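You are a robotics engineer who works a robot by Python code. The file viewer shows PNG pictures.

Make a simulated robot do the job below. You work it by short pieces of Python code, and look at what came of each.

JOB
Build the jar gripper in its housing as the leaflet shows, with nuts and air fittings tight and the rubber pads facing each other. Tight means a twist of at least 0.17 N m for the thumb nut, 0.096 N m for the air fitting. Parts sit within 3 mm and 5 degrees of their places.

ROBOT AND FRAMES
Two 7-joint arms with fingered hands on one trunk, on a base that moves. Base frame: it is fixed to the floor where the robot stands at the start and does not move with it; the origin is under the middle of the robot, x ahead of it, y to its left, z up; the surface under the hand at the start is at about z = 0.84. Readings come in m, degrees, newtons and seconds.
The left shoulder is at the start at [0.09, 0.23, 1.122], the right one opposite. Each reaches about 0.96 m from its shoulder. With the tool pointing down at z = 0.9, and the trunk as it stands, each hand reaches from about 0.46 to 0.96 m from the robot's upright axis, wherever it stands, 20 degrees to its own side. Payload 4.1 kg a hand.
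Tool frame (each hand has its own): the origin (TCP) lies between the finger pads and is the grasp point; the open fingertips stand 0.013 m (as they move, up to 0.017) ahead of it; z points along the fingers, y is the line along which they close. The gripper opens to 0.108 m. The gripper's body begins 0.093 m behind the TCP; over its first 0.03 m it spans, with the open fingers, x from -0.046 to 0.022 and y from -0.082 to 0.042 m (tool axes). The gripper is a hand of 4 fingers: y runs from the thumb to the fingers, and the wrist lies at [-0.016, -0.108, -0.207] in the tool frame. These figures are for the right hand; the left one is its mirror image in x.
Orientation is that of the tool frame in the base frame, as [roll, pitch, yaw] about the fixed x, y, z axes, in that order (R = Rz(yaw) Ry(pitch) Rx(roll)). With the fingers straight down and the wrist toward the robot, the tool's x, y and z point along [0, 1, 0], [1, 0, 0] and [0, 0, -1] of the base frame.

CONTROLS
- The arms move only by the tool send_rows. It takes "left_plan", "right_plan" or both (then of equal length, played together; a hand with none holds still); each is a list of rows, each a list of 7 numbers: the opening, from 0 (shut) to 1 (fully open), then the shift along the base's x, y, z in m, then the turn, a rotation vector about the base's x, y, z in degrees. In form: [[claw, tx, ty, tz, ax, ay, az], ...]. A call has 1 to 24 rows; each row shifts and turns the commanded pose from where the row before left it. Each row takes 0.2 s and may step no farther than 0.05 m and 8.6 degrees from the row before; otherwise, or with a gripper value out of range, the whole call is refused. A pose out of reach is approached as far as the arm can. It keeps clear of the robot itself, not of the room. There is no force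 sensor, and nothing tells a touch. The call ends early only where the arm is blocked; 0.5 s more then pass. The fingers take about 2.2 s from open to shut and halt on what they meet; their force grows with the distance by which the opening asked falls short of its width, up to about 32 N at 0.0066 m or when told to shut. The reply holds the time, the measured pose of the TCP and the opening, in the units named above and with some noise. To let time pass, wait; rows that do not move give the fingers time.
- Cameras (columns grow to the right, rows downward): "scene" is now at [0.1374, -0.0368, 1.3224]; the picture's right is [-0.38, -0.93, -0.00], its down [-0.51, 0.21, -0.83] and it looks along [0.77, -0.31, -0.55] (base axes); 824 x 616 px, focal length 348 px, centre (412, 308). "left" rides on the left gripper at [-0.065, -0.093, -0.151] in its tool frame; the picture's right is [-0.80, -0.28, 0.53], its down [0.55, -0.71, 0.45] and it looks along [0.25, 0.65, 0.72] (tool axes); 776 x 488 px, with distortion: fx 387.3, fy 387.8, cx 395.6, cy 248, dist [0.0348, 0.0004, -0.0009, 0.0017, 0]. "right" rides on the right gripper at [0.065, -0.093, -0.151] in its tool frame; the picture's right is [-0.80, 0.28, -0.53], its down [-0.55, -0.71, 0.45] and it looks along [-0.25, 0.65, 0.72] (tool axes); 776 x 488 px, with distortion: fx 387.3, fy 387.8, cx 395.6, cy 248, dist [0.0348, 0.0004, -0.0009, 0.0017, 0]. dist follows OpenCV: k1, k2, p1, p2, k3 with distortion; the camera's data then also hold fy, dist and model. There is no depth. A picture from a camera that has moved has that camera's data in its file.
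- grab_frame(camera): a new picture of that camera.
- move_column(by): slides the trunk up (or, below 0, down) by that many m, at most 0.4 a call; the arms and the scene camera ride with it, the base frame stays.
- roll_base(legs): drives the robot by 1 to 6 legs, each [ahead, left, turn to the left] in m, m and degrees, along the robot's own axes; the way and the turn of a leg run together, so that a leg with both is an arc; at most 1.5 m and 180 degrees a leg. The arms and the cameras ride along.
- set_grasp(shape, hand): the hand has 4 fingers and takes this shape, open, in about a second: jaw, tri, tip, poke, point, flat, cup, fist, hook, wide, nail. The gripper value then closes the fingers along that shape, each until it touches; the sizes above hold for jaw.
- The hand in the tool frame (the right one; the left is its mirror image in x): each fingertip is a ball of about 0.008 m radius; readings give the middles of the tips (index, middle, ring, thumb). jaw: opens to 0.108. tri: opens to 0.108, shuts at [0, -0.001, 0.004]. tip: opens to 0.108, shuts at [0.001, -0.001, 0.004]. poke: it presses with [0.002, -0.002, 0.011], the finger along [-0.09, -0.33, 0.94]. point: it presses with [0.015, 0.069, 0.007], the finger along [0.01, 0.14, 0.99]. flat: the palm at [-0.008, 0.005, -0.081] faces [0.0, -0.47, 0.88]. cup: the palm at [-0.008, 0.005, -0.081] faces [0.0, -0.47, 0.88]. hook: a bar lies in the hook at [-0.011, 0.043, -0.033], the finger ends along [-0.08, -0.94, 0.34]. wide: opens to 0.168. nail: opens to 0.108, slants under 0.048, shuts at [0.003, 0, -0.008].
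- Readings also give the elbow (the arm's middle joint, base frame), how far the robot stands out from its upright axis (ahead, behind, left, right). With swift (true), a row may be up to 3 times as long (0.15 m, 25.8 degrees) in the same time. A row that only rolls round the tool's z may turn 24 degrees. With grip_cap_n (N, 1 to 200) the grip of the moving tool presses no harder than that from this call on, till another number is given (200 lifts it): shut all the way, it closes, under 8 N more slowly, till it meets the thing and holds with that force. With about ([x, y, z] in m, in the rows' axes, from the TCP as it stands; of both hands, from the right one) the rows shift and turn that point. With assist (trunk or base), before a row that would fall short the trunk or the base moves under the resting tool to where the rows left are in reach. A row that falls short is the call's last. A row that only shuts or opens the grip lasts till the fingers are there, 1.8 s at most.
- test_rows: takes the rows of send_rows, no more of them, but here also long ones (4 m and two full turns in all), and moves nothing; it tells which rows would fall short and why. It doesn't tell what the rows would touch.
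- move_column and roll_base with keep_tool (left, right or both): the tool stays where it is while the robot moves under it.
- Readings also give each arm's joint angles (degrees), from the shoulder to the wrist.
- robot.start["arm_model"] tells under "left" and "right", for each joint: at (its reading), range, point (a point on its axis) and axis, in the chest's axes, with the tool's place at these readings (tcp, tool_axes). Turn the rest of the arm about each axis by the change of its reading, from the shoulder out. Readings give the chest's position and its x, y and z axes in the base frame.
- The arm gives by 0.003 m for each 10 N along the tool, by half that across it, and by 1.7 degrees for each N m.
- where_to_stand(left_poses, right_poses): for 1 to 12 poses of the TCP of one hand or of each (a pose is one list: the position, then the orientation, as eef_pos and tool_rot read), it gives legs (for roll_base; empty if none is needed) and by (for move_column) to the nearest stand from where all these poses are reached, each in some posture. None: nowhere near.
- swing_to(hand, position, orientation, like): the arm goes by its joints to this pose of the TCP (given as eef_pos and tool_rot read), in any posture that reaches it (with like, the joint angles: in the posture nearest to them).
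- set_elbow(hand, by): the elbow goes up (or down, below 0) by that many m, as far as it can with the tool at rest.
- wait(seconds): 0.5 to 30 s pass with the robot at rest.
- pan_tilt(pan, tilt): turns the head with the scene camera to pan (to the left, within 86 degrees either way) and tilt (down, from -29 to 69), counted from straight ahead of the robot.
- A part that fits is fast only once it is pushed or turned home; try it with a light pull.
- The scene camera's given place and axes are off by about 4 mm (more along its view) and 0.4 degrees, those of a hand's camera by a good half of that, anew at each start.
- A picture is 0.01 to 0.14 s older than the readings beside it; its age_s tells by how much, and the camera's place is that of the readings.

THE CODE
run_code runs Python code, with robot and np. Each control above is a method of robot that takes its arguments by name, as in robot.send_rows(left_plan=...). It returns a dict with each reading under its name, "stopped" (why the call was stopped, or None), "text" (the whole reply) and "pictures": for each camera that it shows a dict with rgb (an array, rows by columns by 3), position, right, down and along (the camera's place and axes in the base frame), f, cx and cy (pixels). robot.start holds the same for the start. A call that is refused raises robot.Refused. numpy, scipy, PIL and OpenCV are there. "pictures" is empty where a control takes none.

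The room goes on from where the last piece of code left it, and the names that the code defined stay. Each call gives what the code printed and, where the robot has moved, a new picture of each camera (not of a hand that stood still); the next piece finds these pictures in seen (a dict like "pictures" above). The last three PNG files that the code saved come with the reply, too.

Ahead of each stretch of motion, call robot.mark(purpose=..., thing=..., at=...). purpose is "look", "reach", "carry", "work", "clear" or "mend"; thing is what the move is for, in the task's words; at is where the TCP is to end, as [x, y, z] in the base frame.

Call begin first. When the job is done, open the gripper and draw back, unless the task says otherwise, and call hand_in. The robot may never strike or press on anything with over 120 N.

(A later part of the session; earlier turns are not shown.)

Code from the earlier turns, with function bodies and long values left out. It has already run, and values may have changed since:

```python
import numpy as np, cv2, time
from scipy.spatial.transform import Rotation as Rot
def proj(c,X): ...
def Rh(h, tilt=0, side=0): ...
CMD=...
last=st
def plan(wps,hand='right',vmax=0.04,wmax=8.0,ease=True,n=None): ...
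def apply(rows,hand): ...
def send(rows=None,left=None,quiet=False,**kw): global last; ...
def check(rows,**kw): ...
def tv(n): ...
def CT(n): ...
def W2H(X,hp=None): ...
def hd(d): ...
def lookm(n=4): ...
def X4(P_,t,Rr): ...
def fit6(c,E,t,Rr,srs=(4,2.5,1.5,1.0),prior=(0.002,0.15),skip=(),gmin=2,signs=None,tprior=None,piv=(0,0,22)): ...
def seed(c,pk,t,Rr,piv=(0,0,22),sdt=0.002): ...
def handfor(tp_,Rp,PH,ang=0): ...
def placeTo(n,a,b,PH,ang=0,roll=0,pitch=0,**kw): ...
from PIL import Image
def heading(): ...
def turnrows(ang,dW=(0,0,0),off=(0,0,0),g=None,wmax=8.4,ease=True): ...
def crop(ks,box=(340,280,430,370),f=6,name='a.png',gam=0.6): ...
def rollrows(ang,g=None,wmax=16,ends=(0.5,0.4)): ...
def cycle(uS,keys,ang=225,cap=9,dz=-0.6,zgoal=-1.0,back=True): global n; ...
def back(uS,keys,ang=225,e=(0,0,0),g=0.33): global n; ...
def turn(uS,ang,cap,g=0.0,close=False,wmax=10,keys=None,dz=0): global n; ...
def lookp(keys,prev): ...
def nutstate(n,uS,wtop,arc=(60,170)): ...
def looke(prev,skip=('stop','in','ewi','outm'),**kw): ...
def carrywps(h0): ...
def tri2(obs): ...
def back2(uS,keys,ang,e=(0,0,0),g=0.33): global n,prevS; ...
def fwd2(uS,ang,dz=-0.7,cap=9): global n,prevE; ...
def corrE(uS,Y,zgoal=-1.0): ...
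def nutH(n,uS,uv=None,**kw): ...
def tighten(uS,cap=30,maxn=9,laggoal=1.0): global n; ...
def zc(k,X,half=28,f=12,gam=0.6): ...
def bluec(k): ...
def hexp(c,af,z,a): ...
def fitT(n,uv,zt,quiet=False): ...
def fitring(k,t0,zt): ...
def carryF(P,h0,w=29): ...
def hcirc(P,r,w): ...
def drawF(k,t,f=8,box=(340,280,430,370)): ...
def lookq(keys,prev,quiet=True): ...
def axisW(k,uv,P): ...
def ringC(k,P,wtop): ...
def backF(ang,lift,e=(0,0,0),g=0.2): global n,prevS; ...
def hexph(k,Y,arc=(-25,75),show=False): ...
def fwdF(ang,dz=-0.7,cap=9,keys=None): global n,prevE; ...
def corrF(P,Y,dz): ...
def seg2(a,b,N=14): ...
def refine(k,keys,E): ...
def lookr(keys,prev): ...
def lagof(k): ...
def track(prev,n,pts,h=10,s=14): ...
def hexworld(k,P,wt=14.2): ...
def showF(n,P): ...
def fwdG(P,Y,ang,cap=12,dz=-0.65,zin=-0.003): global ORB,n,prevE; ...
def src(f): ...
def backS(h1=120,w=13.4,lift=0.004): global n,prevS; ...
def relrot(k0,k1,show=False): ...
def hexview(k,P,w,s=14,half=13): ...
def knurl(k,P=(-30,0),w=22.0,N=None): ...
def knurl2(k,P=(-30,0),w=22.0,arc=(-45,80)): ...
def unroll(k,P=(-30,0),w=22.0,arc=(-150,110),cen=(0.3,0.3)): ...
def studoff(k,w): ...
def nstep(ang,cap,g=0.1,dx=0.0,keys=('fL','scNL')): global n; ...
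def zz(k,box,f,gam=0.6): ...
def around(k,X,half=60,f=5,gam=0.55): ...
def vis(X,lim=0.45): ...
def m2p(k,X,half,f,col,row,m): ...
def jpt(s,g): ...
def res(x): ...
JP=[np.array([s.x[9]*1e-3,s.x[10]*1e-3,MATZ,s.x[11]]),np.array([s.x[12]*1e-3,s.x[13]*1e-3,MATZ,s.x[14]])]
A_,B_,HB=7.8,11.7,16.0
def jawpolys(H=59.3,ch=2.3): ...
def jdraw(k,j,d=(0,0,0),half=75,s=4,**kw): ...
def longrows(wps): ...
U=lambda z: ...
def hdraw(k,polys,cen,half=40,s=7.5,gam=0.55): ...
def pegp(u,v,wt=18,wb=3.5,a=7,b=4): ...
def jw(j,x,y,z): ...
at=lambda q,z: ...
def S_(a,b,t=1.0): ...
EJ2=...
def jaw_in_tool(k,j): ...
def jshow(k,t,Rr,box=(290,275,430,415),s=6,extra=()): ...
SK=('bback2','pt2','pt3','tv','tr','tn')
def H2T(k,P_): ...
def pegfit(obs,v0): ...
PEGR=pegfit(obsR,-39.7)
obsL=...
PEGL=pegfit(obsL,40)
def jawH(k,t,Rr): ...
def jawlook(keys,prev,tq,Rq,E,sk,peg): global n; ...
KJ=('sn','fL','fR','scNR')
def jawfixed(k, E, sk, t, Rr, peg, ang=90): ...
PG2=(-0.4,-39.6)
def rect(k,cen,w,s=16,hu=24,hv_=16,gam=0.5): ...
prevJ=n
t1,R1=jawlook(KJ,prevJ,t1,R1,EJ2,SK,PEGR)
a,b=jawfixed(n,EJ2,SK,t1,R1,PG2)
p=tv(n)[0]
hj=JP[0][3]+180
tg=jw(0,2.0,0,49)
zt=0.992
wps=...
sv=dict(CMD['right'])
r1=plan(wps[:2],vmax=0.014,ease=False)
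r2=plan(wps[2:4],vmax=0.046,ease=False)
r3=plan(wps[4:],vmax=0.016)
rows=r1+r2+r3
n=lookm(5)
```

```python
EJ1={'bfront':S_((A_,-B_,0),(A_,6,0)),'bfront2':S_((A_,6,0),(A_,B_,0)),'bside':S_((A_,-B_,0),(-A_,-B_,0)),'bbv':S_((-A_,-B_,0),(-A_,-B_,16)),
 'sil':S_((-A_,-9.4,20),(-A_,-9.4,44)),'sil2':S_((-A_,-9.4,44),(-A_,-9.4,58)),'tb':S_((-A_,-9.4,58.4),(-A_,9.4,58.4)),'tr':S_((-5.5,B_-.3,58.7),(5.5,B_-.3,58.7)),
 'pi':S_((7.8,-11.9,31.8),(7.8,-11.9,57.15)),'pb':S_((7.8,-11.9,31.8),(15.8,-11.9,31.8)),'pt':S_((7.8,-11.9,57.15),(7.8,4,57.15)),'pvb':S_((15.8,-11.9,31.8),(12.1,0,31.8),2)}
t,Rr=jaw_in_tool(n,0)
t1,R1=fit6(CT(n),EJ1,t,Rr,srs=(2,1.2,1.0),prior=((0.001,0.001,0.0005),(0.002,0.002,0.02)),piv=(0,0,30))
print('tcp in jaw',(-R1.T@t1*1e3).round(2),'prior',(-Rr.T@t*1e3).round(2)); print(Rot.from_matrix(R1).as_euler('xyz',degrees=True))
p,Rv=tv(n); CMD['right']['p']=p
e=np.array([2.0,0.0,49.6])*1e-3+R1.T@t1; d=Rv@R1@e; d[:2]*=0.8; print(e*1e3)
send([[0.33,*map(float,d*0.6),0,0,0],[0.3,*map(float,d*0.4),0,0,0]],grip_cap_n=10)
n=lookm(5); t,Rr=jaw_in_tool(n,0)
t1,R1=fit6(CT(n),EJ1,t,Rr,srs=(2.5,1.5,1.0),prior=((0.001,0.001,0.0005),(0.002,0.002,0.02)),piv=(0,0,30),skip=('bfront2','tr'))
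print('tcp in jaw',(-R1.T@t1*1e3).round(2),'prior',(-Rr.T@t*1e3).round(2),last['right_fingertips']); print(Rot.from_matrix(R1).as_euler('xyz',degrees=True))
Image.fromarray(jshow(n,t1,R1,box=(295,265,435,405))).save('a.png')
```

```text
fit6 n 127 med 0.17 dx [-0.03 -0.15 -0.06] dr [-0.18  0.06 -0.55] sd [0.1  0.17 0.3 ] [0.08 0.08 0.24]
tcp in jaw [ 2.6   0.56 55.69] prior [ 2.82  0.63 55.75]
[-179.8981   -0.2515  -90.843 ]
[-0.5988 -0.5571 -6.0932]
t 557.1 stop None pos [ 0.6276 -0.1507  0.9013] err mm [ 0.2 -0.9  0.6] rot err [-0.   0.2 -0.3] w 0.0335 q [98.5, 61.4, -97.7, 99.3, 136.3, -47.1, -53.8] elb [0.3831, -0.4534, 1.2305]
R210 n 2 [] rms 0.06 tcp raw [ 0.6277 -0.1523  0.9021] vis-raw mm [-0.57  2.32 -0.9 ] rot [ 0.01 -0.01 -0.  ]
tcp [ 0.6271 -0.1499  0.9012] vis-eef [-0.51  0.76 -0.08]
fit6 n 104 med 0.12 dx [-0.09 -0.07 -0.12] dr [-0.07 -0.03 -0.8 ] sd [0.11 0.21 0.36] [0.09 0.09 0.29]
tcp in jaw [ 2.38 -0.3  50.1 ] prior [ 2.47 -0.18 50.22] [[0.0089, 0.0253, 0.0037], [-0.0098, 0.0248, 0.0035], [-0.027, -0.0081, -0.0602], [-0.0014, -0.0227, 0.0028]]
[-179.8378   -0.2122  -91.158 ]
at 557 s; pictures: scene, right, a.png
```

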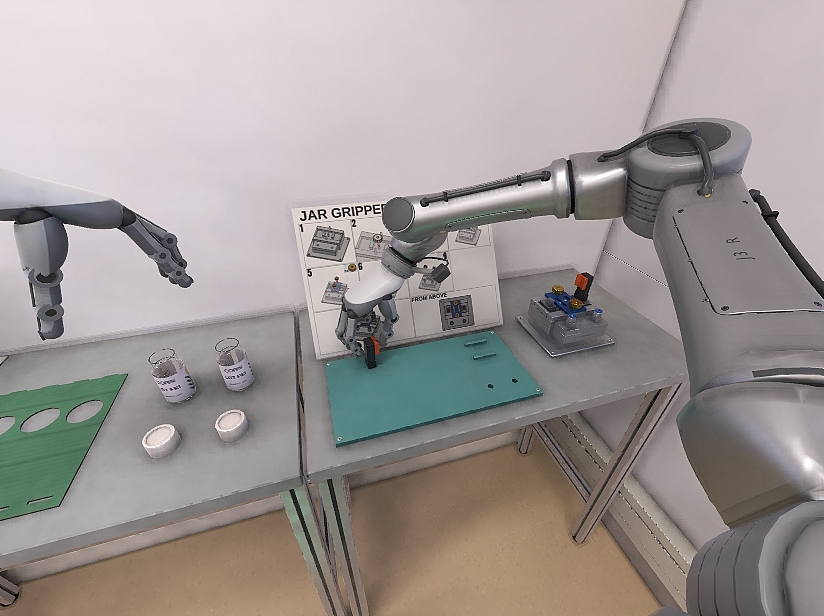

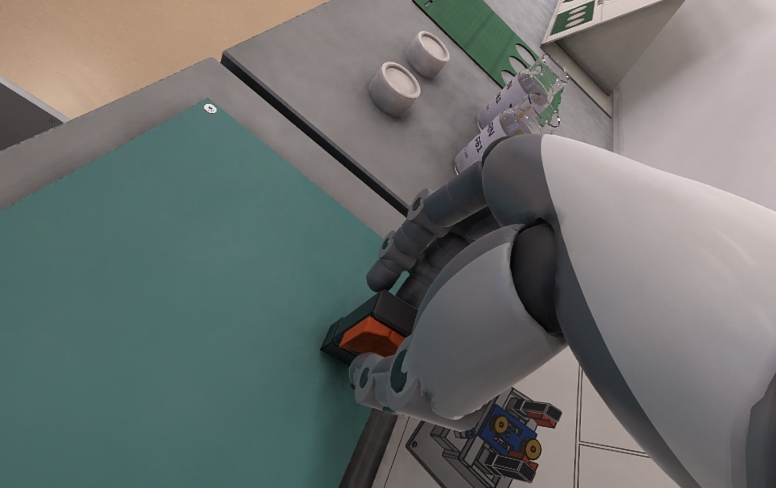

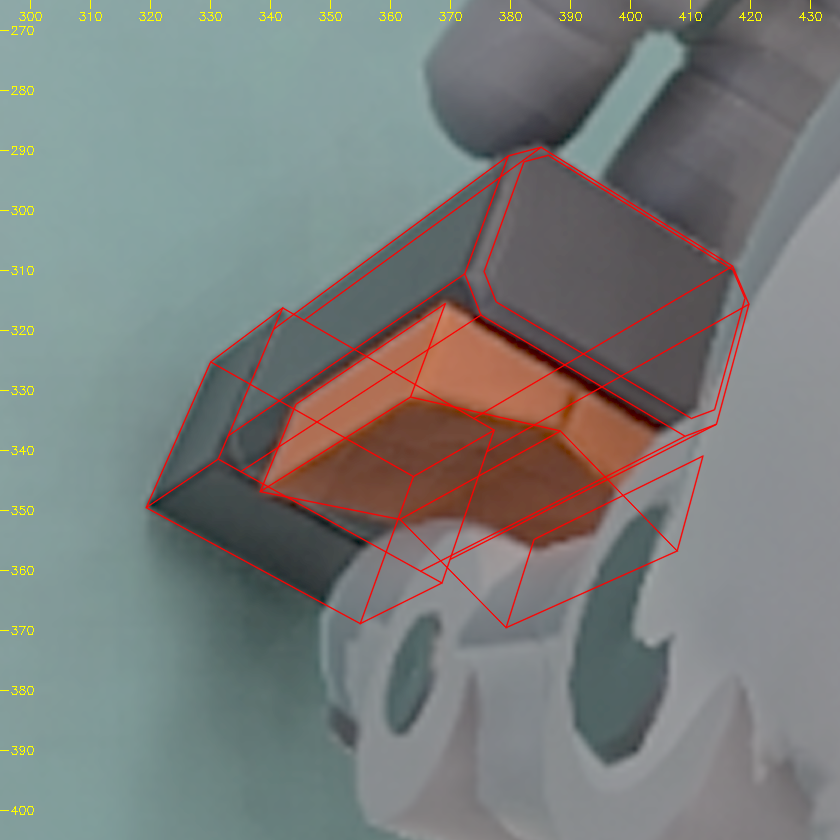

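```python
tA,RA=t1,R1; nP=n
send([[0.08,0,0,0,0,0,0],[0.08,0,0,0,0,0,0]],grip_cap_n=10)
n=lookm(6); print(last['right_fingertips'])
EJ1['pt']=S_((7.8,-11.9,57.15),(7.8,0,57.15))
SK1=('bfront2','tr','pvb','sil2')
t1,R1=fit6(CT(n),EJ1,tA,RA,srs=(3,2,1.2,1.0),prior=((0.001,0.001,0.0004),(0.04,0.04,0.04)),piv=(0,0,10),skip=SK1)
print('tcp in jaw',(-R1.T@t1*1e3).round(2)); print(Rot.from_matrix(R1).as_euler('xyz',degrees=True),t1*1e3)
Image.fromarray(jshow(n,t1,R1,box=(295,265,435,405))).save('a.png')
```

```text
t 558.6 stop None pos [ 0.6281 -0.1504  0.9011] err mm [ 0.7 -0.6  0.4] rot err [-0.   0.1 -0.3] w 0.0171 q [98.5, 61.3, -97.6, 99.2, 136.3, -47.1, -53.8] elb [0.3835, -0.4518, 1.2277]
R211 n 2 [] rms 0.06 tcp raw [ 0.6282 -0.152   0.9019] vis-raw mm [-0.51  2.37 -0.9 ] rot [ 0.01 -0.   -0.  ]
tcp [ 0.6276 -0.1496  0.901 ] vis-eef [-0.45  0.81 -0.08]
[[0.0105, 0.0168, 0.0036], [-0.0096, 0.0165, 0.004], [-0.0276, -0.0071, -0.0661], [0.0001, -0.0165, 0.0033]]
fit6 n 81 med 0.22 dx [ 0.17 -0.92  0.04] dr [-0.13 -1.28 -2.21] sd [0.13 0.2  0.37] [0.18 0.19 0.37]
tcp in jaw [ 1.4   0.73 50.13]
[-178.5494   -0.2888  -93.3758] [-0.4369  1.6822 50.1261]
at 559 s; pictures: scene, right, a.png
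```

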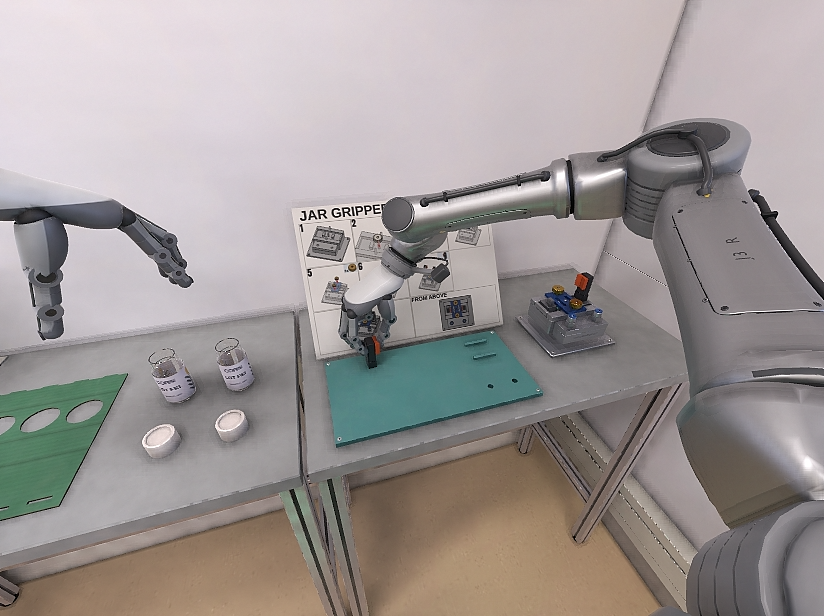

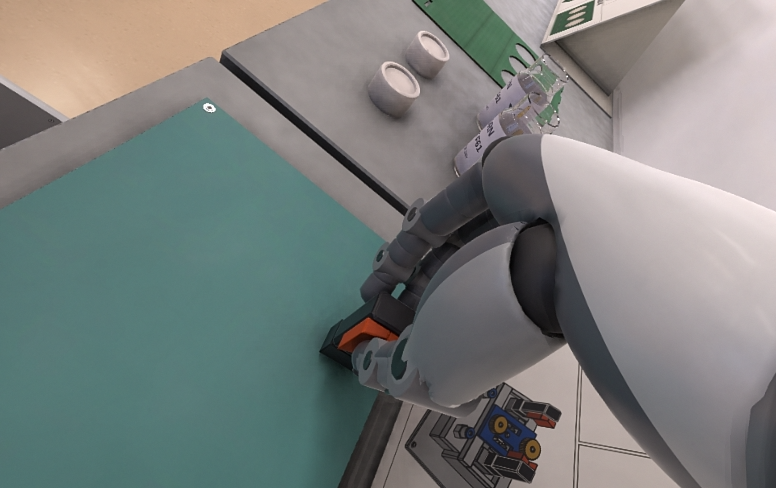

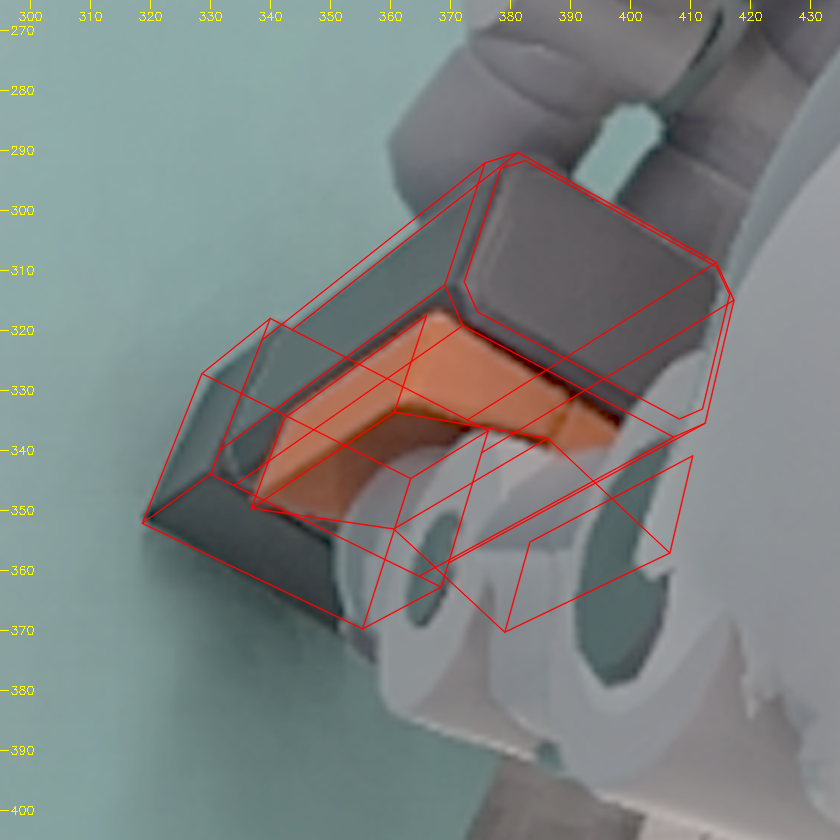

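```python
Image.fromarray(np.hstack([zz(nP,(310,280,420,380),8,0.42),zz(n,(310,280,420,380),8,0.42)])).save('a.png')
```

```text
at 559 s; pictures: a.png
```

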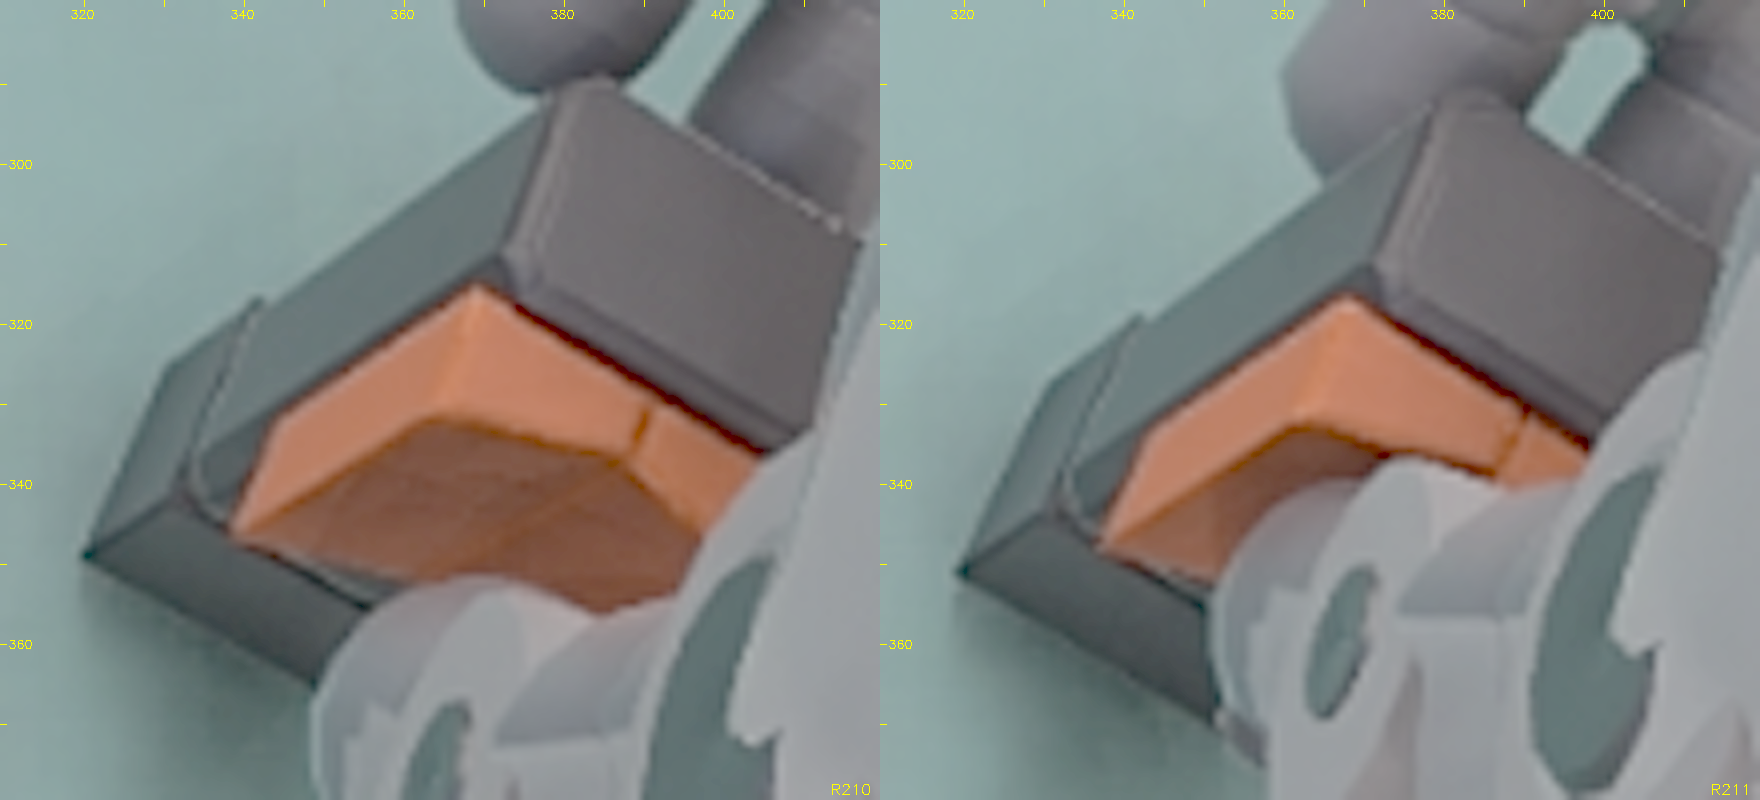

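```python
pts=[((A_,-B_,0),(-0.9,2.1)),((-A_,-B_,16),(0.1,2.2)),((7.8,-11.9,57.15),(-1.5,1.4)),((15.8,-11.9,31.8),(-1.6,1.4)),((12.1,0,57.15),(-1.2,2.2)),((15.8,-11.9,57.15),(-1.7,1.2))]
pk=[(X,proj(CT(nP),X4([X],tA,RA))[0]+d) for X,d in pts]
t1,R1=seed(CT(n),pk,tA,RA,piv=(0,0,30),sdt=np.array([0.002,0.002,0.0003]))
t1,R1=fit6(CT(n),EJ1,t1,R1,srs=(1.3,1.0),prior=((0.001,0.001,0.0003),(0.02,0.02,0.02)),piv=(0,0,30),skip=SK1)
print('tcp in jaw',(-R1.T@t1*1e3).round(2)); print(Rot.from_matrix(R1).as_euler('xyz',degrees=True),t1*1e3)
Image.fromarray(jshow(n,t1,R1,box=(295,265,435,405))).save('b.png')
assert abs(Rot.from_matrix(R1).as_euler('xyz',degrees=True)[2]+90)<5
tB,RB=t1,R1
p=tv(n)[0]; CMD['right']['p']=p
T,Rt=handfor(t1,R1,(0.3,39.0,25.0),ang=-90); print(W2H(T),Rot.from_matrix(Rt).as_euler('xyz',degrees=True))
robot.mark(purpose='carry',thing='jaw',at=[float(x) for x in T-U(0.021)])
zt=0.990
wps=[(p+U(0.016),None,None),(at(p+(T-p)*0.08,0.945),Rh(90.5),None),(at(p+(T-p)*0.4,0.980),Rh(88.5),None),(at(p+(T-p)*0.65,zt),Rh(87),None),(at(p+(T-p)*0.96,zt-0.002),Rt,None),(T,Rt,None)]
r1=plan(wps[:1],vmax=0.009,ease=False); sv=dict(CMD['right']); apply(r1,'right'); r2=plan(wps[1:5],vmax=0.04); apply(r2,'right'); r3=plan(wps[5:],vmax=0.01,ease=False); CMD['right']=sv
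rows=r1+r2+r3; print(len(rows),np.round(np.linalg.norm(np.array(rows)[:,1:4],axis=1)*1e3)); assert check(rows)
send(rows,grip_cap_n=10)
n=lookr(('sn','fL','fR','scNR','scNL','sf','ax'),'R200'); print(W2H(tv(n)[0]).round(2),last['right_fingertips'])
t1,R1=fit6(CT(n),EJ1,tB,RB,srs=(2,1.2,1.0),prior=((0.001,0.001,0.0003),(0.03,0.03,0.03)),piv=(0,0,45),skip=SK1)
print('tcp in jaw',(-R1.T@t1*1e3).round(2)); print(Rot.from_matrix(R1).as_euler('xyz',degrees=True),t1*1e3); jawH(n,t1,R1)
Image.fromarray(np.hstack([jshow(n,t1,R1,box=(290,275,430,405),extra=[H2T(n,P_) for P_ in pegp(PEGL[0],PEGL[1],17,4.5)]),zz(n,(295,310,373,388),10,0.5)])).save('a.png')
```

```text
seed [-0.17 -1.44 -0.  ] [ 0.3 -0.3  2. ] 0.6827235344364754
fit6 n 95 med 0.1 dx [0.02 0.02 0.07] dr [-0.33 -0.23  0.33] sd [0.1  0.16 0.28] [0.12 0.17 0.37]
tcp in jaw [ 0.94 -0.18 50.17]
[-179.2845   -0.2817  -88.8705] [-0.8294  1.1752 50.1571]
[ 0.1204 38.0553 75.1685] [-179.7325   -0.721   175.9796]
16 [ 8.  8. 22. 36. 37. 37. 37. 37. 37. 37. 37. 37. 28. 13.  9.  9.]
t 562.4 stop None pos [ 0.6027 -0.5513  0.9818] err mm [-0.6 -4.1  0.1] rot err [-0.  -0.   0.1] w 0.0179 q [91.6, 81.2, -92.5, 58.7, 145.1, -92.0, -90.2] elb [0.2869, -0.5474, 1.2144]
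landmarks ['sn', 'fL', 'fR', 'scNL', 'sf', 'ax']
drop scNL 1.0117598870247513
drop scNL 1.0196868054745145
R212 res [[0.18, -0.3], [0.13, 0.18], [-0.24, 0.27], [-0.3, -0.22], [0.3, 0.03]] tcp(H) [-1.67 35.27 76.31] vis-eef [-1.4   1.48  1.01] [ 0.01 -0.01 -0.01]
[-1.67 35.27 76.31] [[0.0105, 0.0168, 0.0036], [-0.0097, 0.0158, 0.0039], [-0.027, -0.0042, -0.071], [0.0001, -0.0165, 0.0033]]
fit6 n 99 med 0.18 dx [ 0.1  -0.22 -0.03] dr [-0.13  0.61 -0.84] sd [0.13 0.18 0.28] [0.13 0.17 0.39]
tcp in jaw [ 0.71 -0.15 50.14]
[-179.8965   -0.4088  -89.7026] [-0.2411  1.0641 50.1317]
R212 bottom [-2.09 36.16 26.18] lean u,v deg [ 0.64 -0.2 ] facing -89.02
at 562 s; pictures: scene, right, b.png, a.png
```

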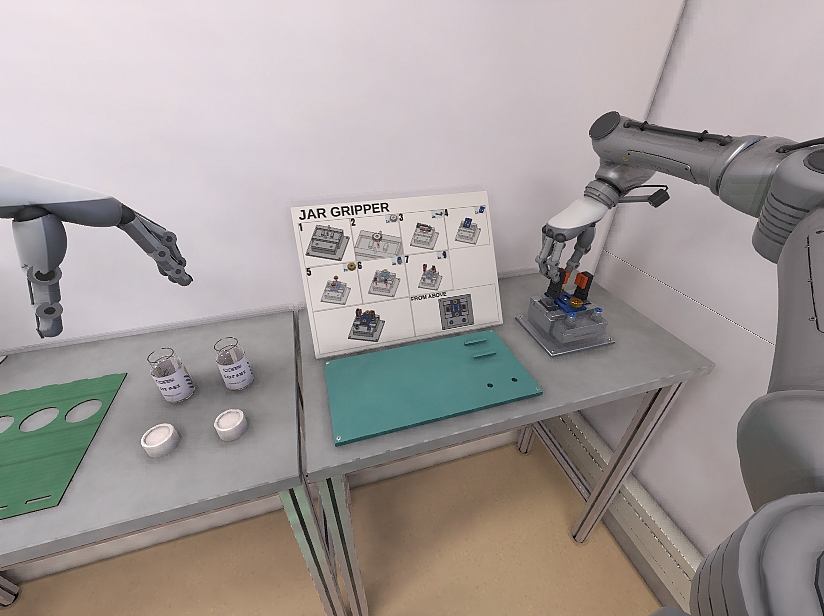

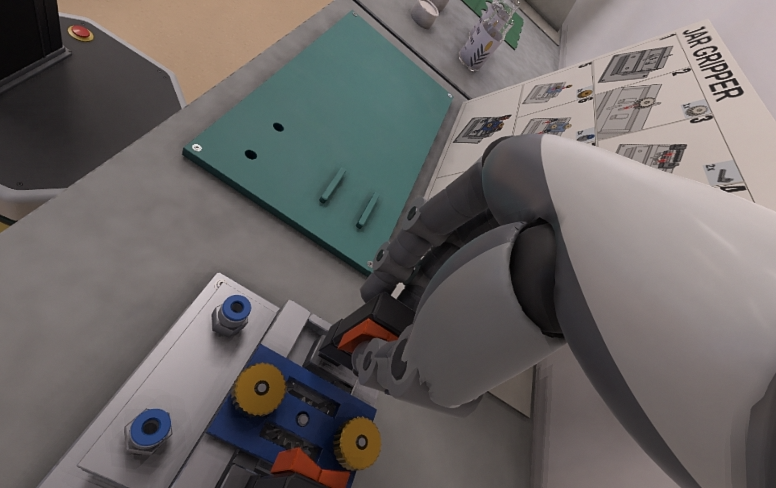

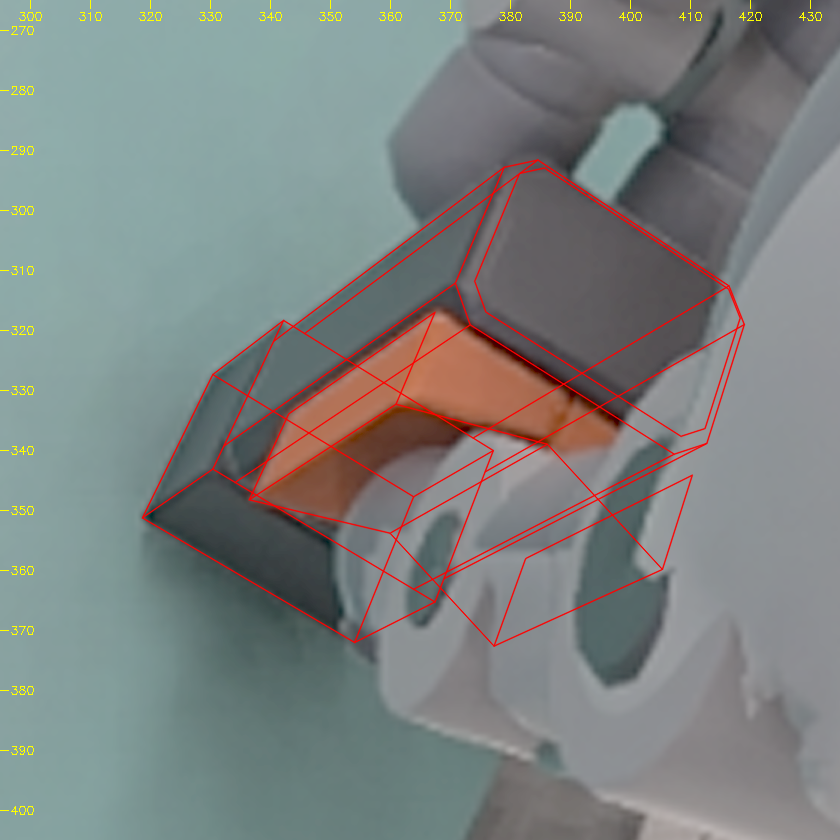

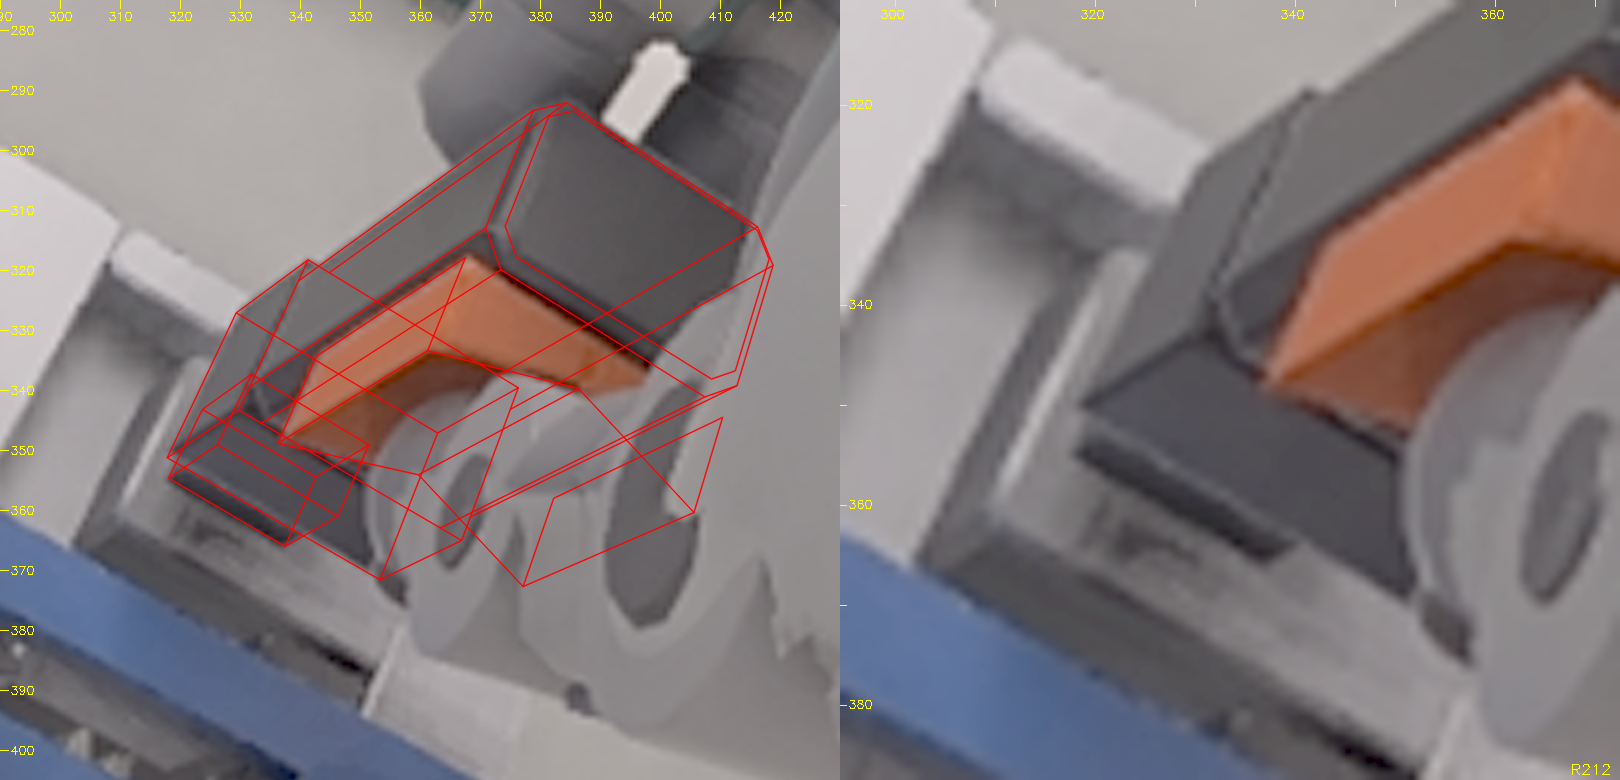

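```python
PEGL=pegfit(obsL+[('R212',[(-1,-1,0,(318.05,354.9)),(1,-1,0,(337.75,365.75))])],40)
KJ=('sn','fL','fR','sf','ax'); prevJ=n
placeTo(n,t1,R1,(PEGL[0]-0.1,PEGL[1]-0.5,20.4),ang=-90,vmax=0.003,wmax=0.8,grip_cap_n=10)
t1,R1=jawlook(KJ,prevJ,t1,R1,EJ1,SK1,PEGL)
```

```text
[-0.65 39.79  4.24 14.02  6.8   3.9 ] 0.28 [[-0.12, -0.08, -0.03], [0.02, -0.01, 0.01], [0.03, 0.09, -0.02], [0.07, 0.01, 0.04]]
to [-0.9    38.5785 70.5383] [-179.5918   -0.1056  175.1474]
t 563.7 stop None pos [ 0.6042 -0.548   0.9768] err mm [ 1.8 -1.4 -0.2] rot err [-0.  -0.1 -0.1] w 0.0179 q [91.4, 82.1, -92.5, 61.2, 144.9, -89.3, -88.9] elb [0.284, -0.5495, 1.2156]
fit6 n 103 med 0.14 dx [-0.22  0.09  0.01] dr [-0.9   0.31  0.52] sd [0.11 0.13 0.19] [0.11 0.17 0.37]
tcp [-0.6  39.26 71.2 ] in jaw [ 0.73 -0.38 50.15] [[10.5, 16.8, 3.6], [-9.7, 15.8, 3.9], [-0.2, -16.9, 3.7]]
R213 bottom [-0.38 40.72 21.06] lean u,v deg [ 0.19 -0.84] facing -90.75
at 564 s; pictures: scene, right, a.png
```

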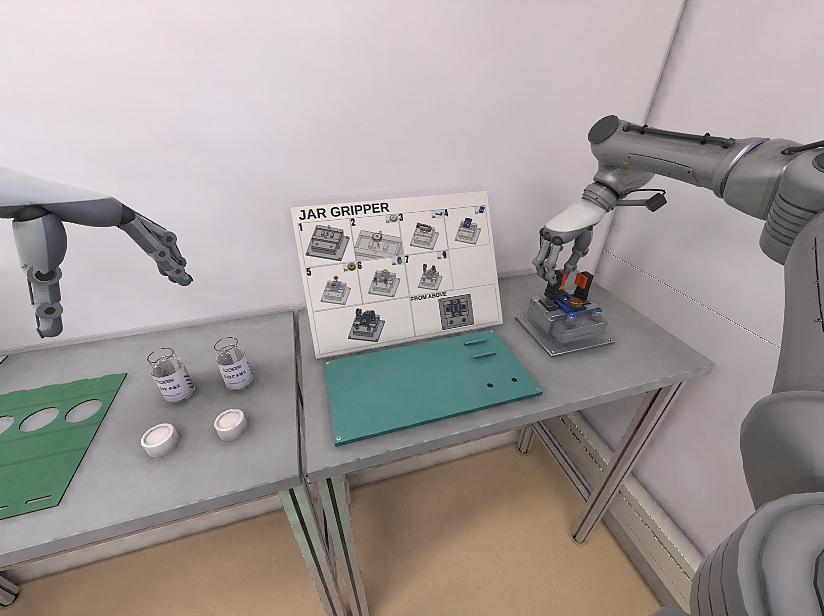

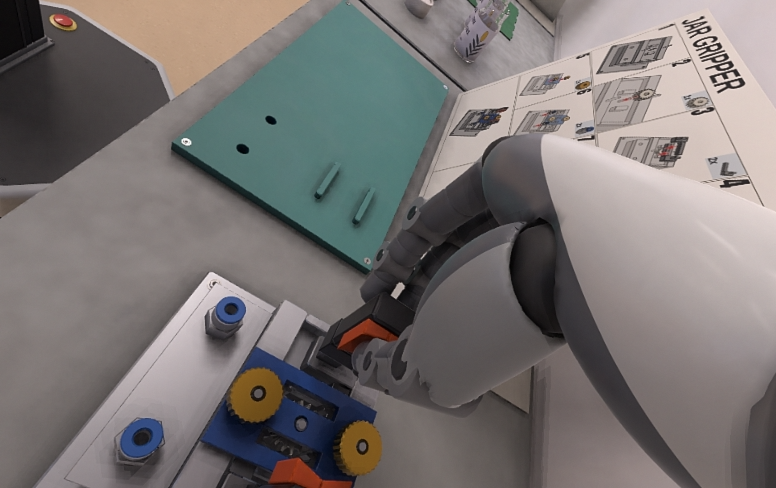

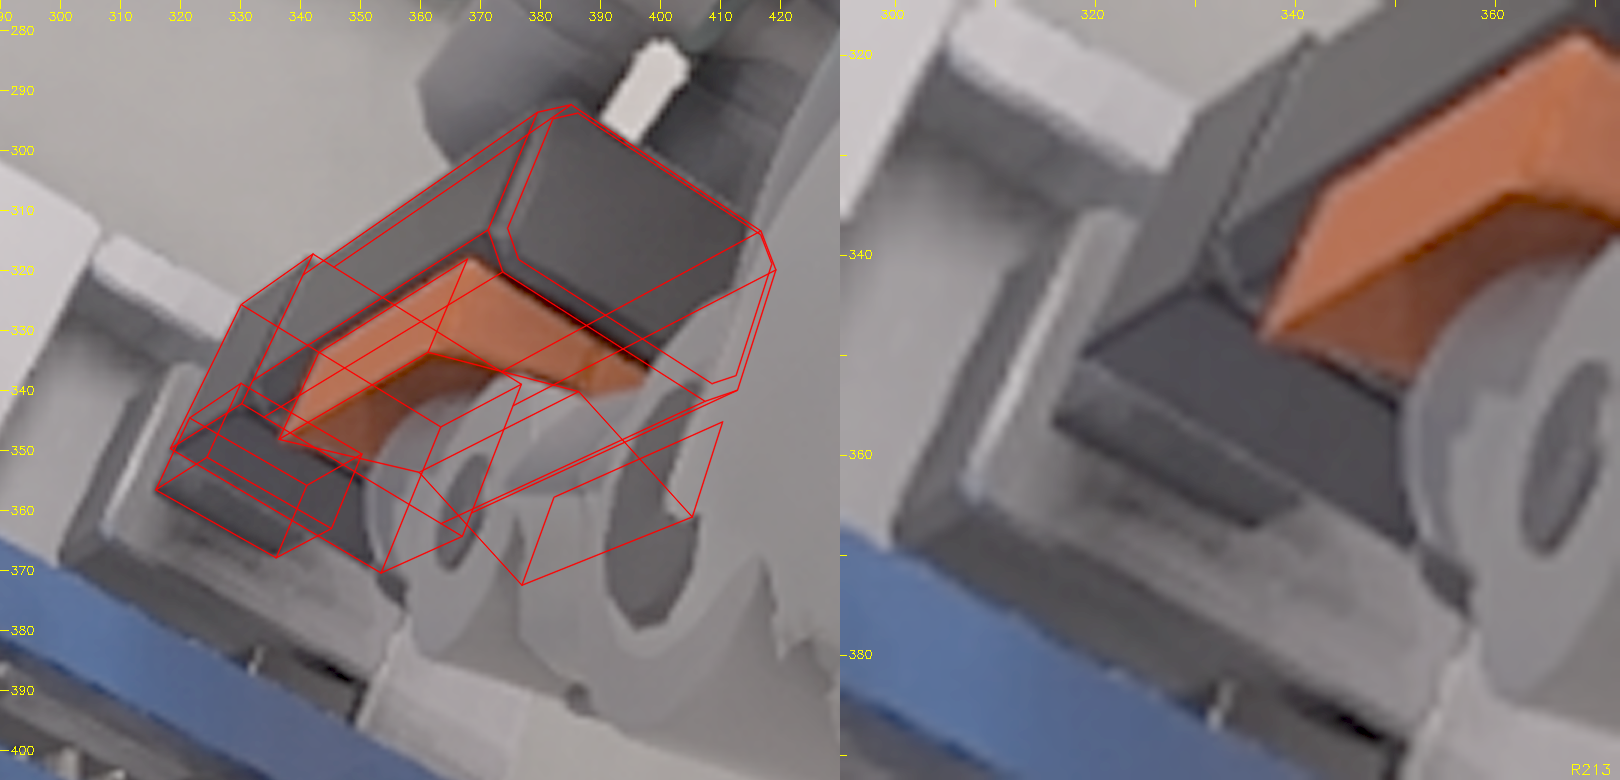

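```python
prevJ=n; CMD['right']['p']=tv(n)[0]
send([[0.08,*map(float,hd(e)),0,0,0] for e in [(0,-0.45,-1.1),(0,-0.1,-1.1)]],grip_cap_n=10)
t1,R1=jawlook(KJ,prevJ,t1,R1,EJ1,SK1,PEGL)
```

```text
t 565.4 stop None pos [ 0.6042 -0.5448  0.9744] err mm [ 1.5  1.7 -1.1] rot err [ 0.  -0.  -0.1] w 0.0179 q [91.1, 82.0, -92.4, 61.2, 144.8, -89.2, -89.0] elb [0.2835, -0.5505, 1.2119]
fit6 n 92 med 0.14 dx [ 0.    0.02 -0.  ] dr [ 0.82 -0.19 -0.16] sd [0.11 0.13 0.19] [0.14 0.17 0.37]
tcp [-0.38 40.02 69.01] in jaw [ 0.82 -0.37 50.14] [[10.5, 16.8, 3.6], [-9.7, 15.8, 3.9], [-0.2, -16.9, 3.7]]
R214 bottom [-0.1  40.92 18.87] lean u,v deg [ 0.1  -0.09] facing -90.49
at 565 s; pictures: scene, a.png
```

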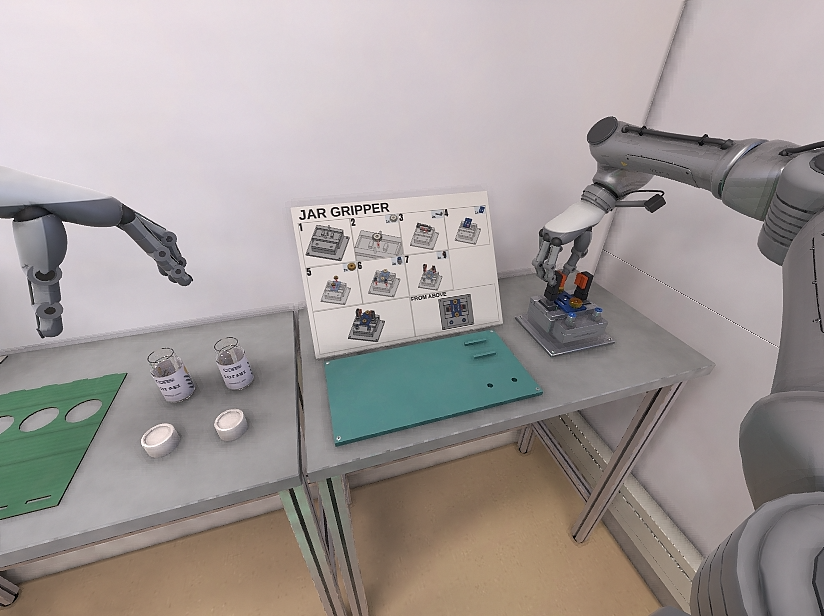

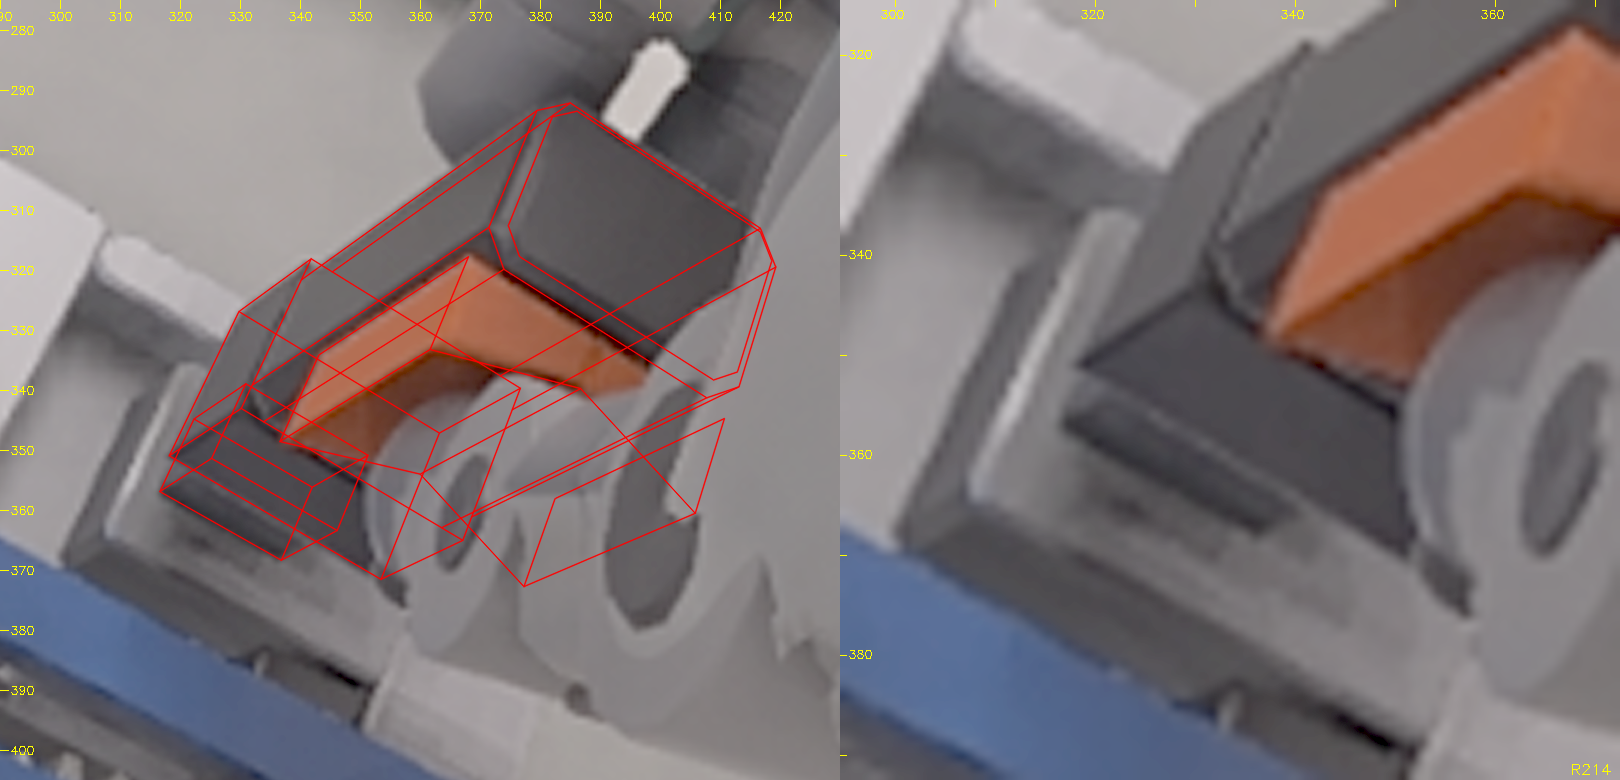

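```python
prevJ=n; CMD['right']['p']=tv(n)[0]
send([[0.08,*map(float,hd((-0.2,-0.85,0.3))),0,0,0]],grip_cap_n=10)
t1,R1=jawlook(KJ,prevJ,t1,R1,EJ1,SK1,PEGL)
```

```text
t 566.1 stop None pos [ 0.6044 -0.5475  0.9732] err mm [ 1.7 -1.5 -2.6] rot err [ 0.1 -0.  -0.1] w 0.0179 q [91.1, 82.1, -92.4, 61.4, 144.8, -89.2, -89.0] elb [0.2831, -0.5531, 1.2178]
fit6 n 99 med 0.12 dx [-0.1  -0.02  0.02] dr [-0.48 -0.52  0.04] sd [0.11 0.13 0.19] [0.12 0.17 0.37]
tcp [-0.94 39.73 69.18] in jaw [ 0.76 -0.42 50.17] [[10.5, 16.8, 3.6], [-9.7, 15.8, 3.9], [-0.2, -16.9, 3.7]]
R215 bottom [-0.23 41.05 19.03] lean u,v deg [-0.32 -0.64] facing -90.57
at 566 s; pictures: scene, a.png
```

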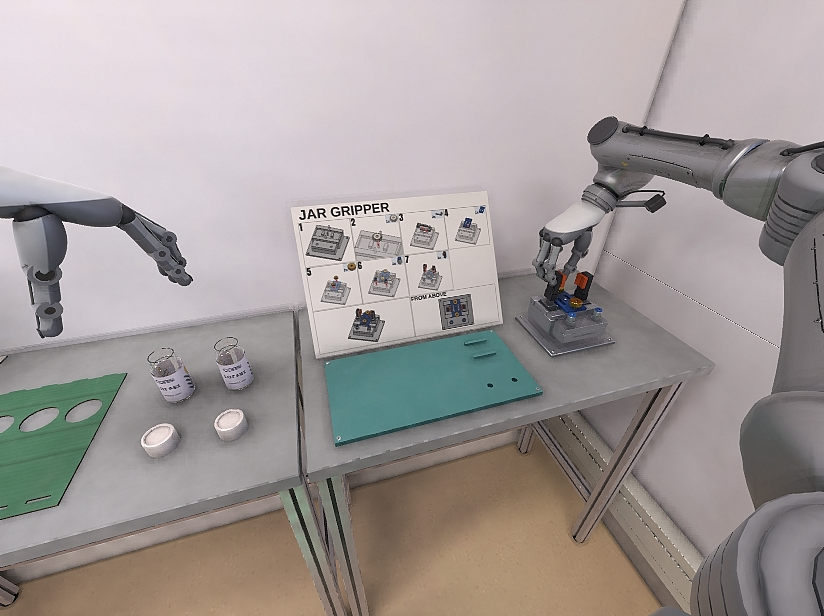

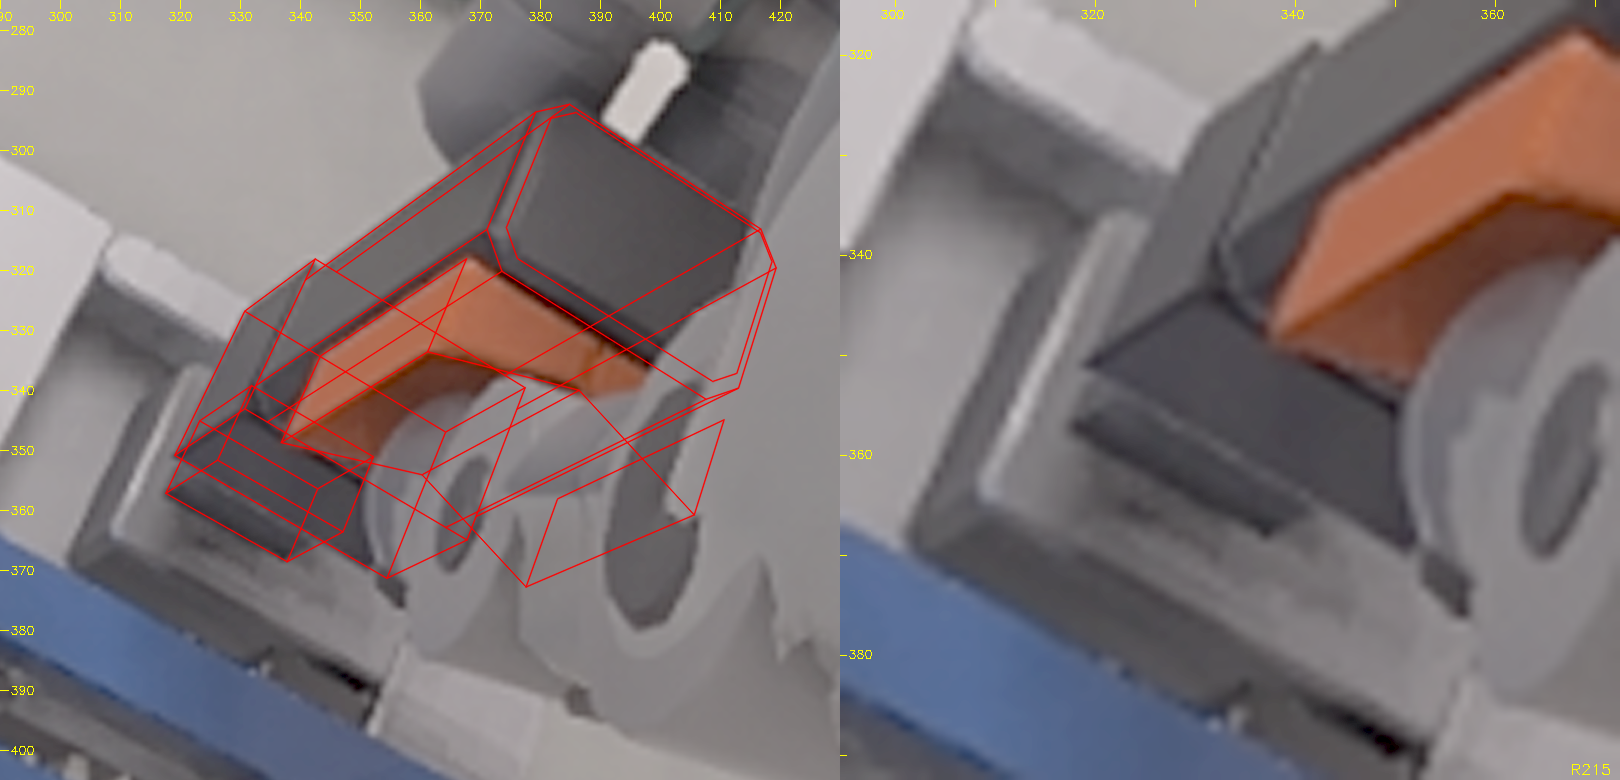

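```python
prevJ=n; CMD['right']['p']=tv(n)[0]
send([[0.08,*map(float,hd(e)),0,0,0] for e in [(0.1,-0.5,1.1),(0.1,-1.0,0.0)]],grip_cap_n=10)
t1,R1=jawlook(KJ,prevJ,t1,R1,EJ1,SK1,PEGL)
```

```text
t 567.0 stop None pos [ 0.6055 -0.5499  0.9731] err mm [ 3.  -2.9 -3.7] rot err [ 0.1  0.1 -0.1] w 0.0178 q [90.8, 81.9, -92.2, 60.6, 144.8, -89.6, -89.3] elb [0.283, -0.5532, 1.2096]
fit6 n 96 med 0.15 dx [ 0.3  -0.18  0.01] dr [-0.25  0.79 -0.48] sd [0.11 0.13 0.19] [0.12 0.18 0.39]
tcp [-0.49 37.29 68.45] in jaw [ 0.55 -0.2  50.17] [[10.5, 16.8, 3.6], [-9.7, 15.8, 3.9], [-0.2, -16.9, 3.7]]
R216 bottom [-0.7  38.66 18.3 ] lean u,v deg [ 0.47 -0.94] facing -90.03
at 567 s; pictures: scene, a.png
```

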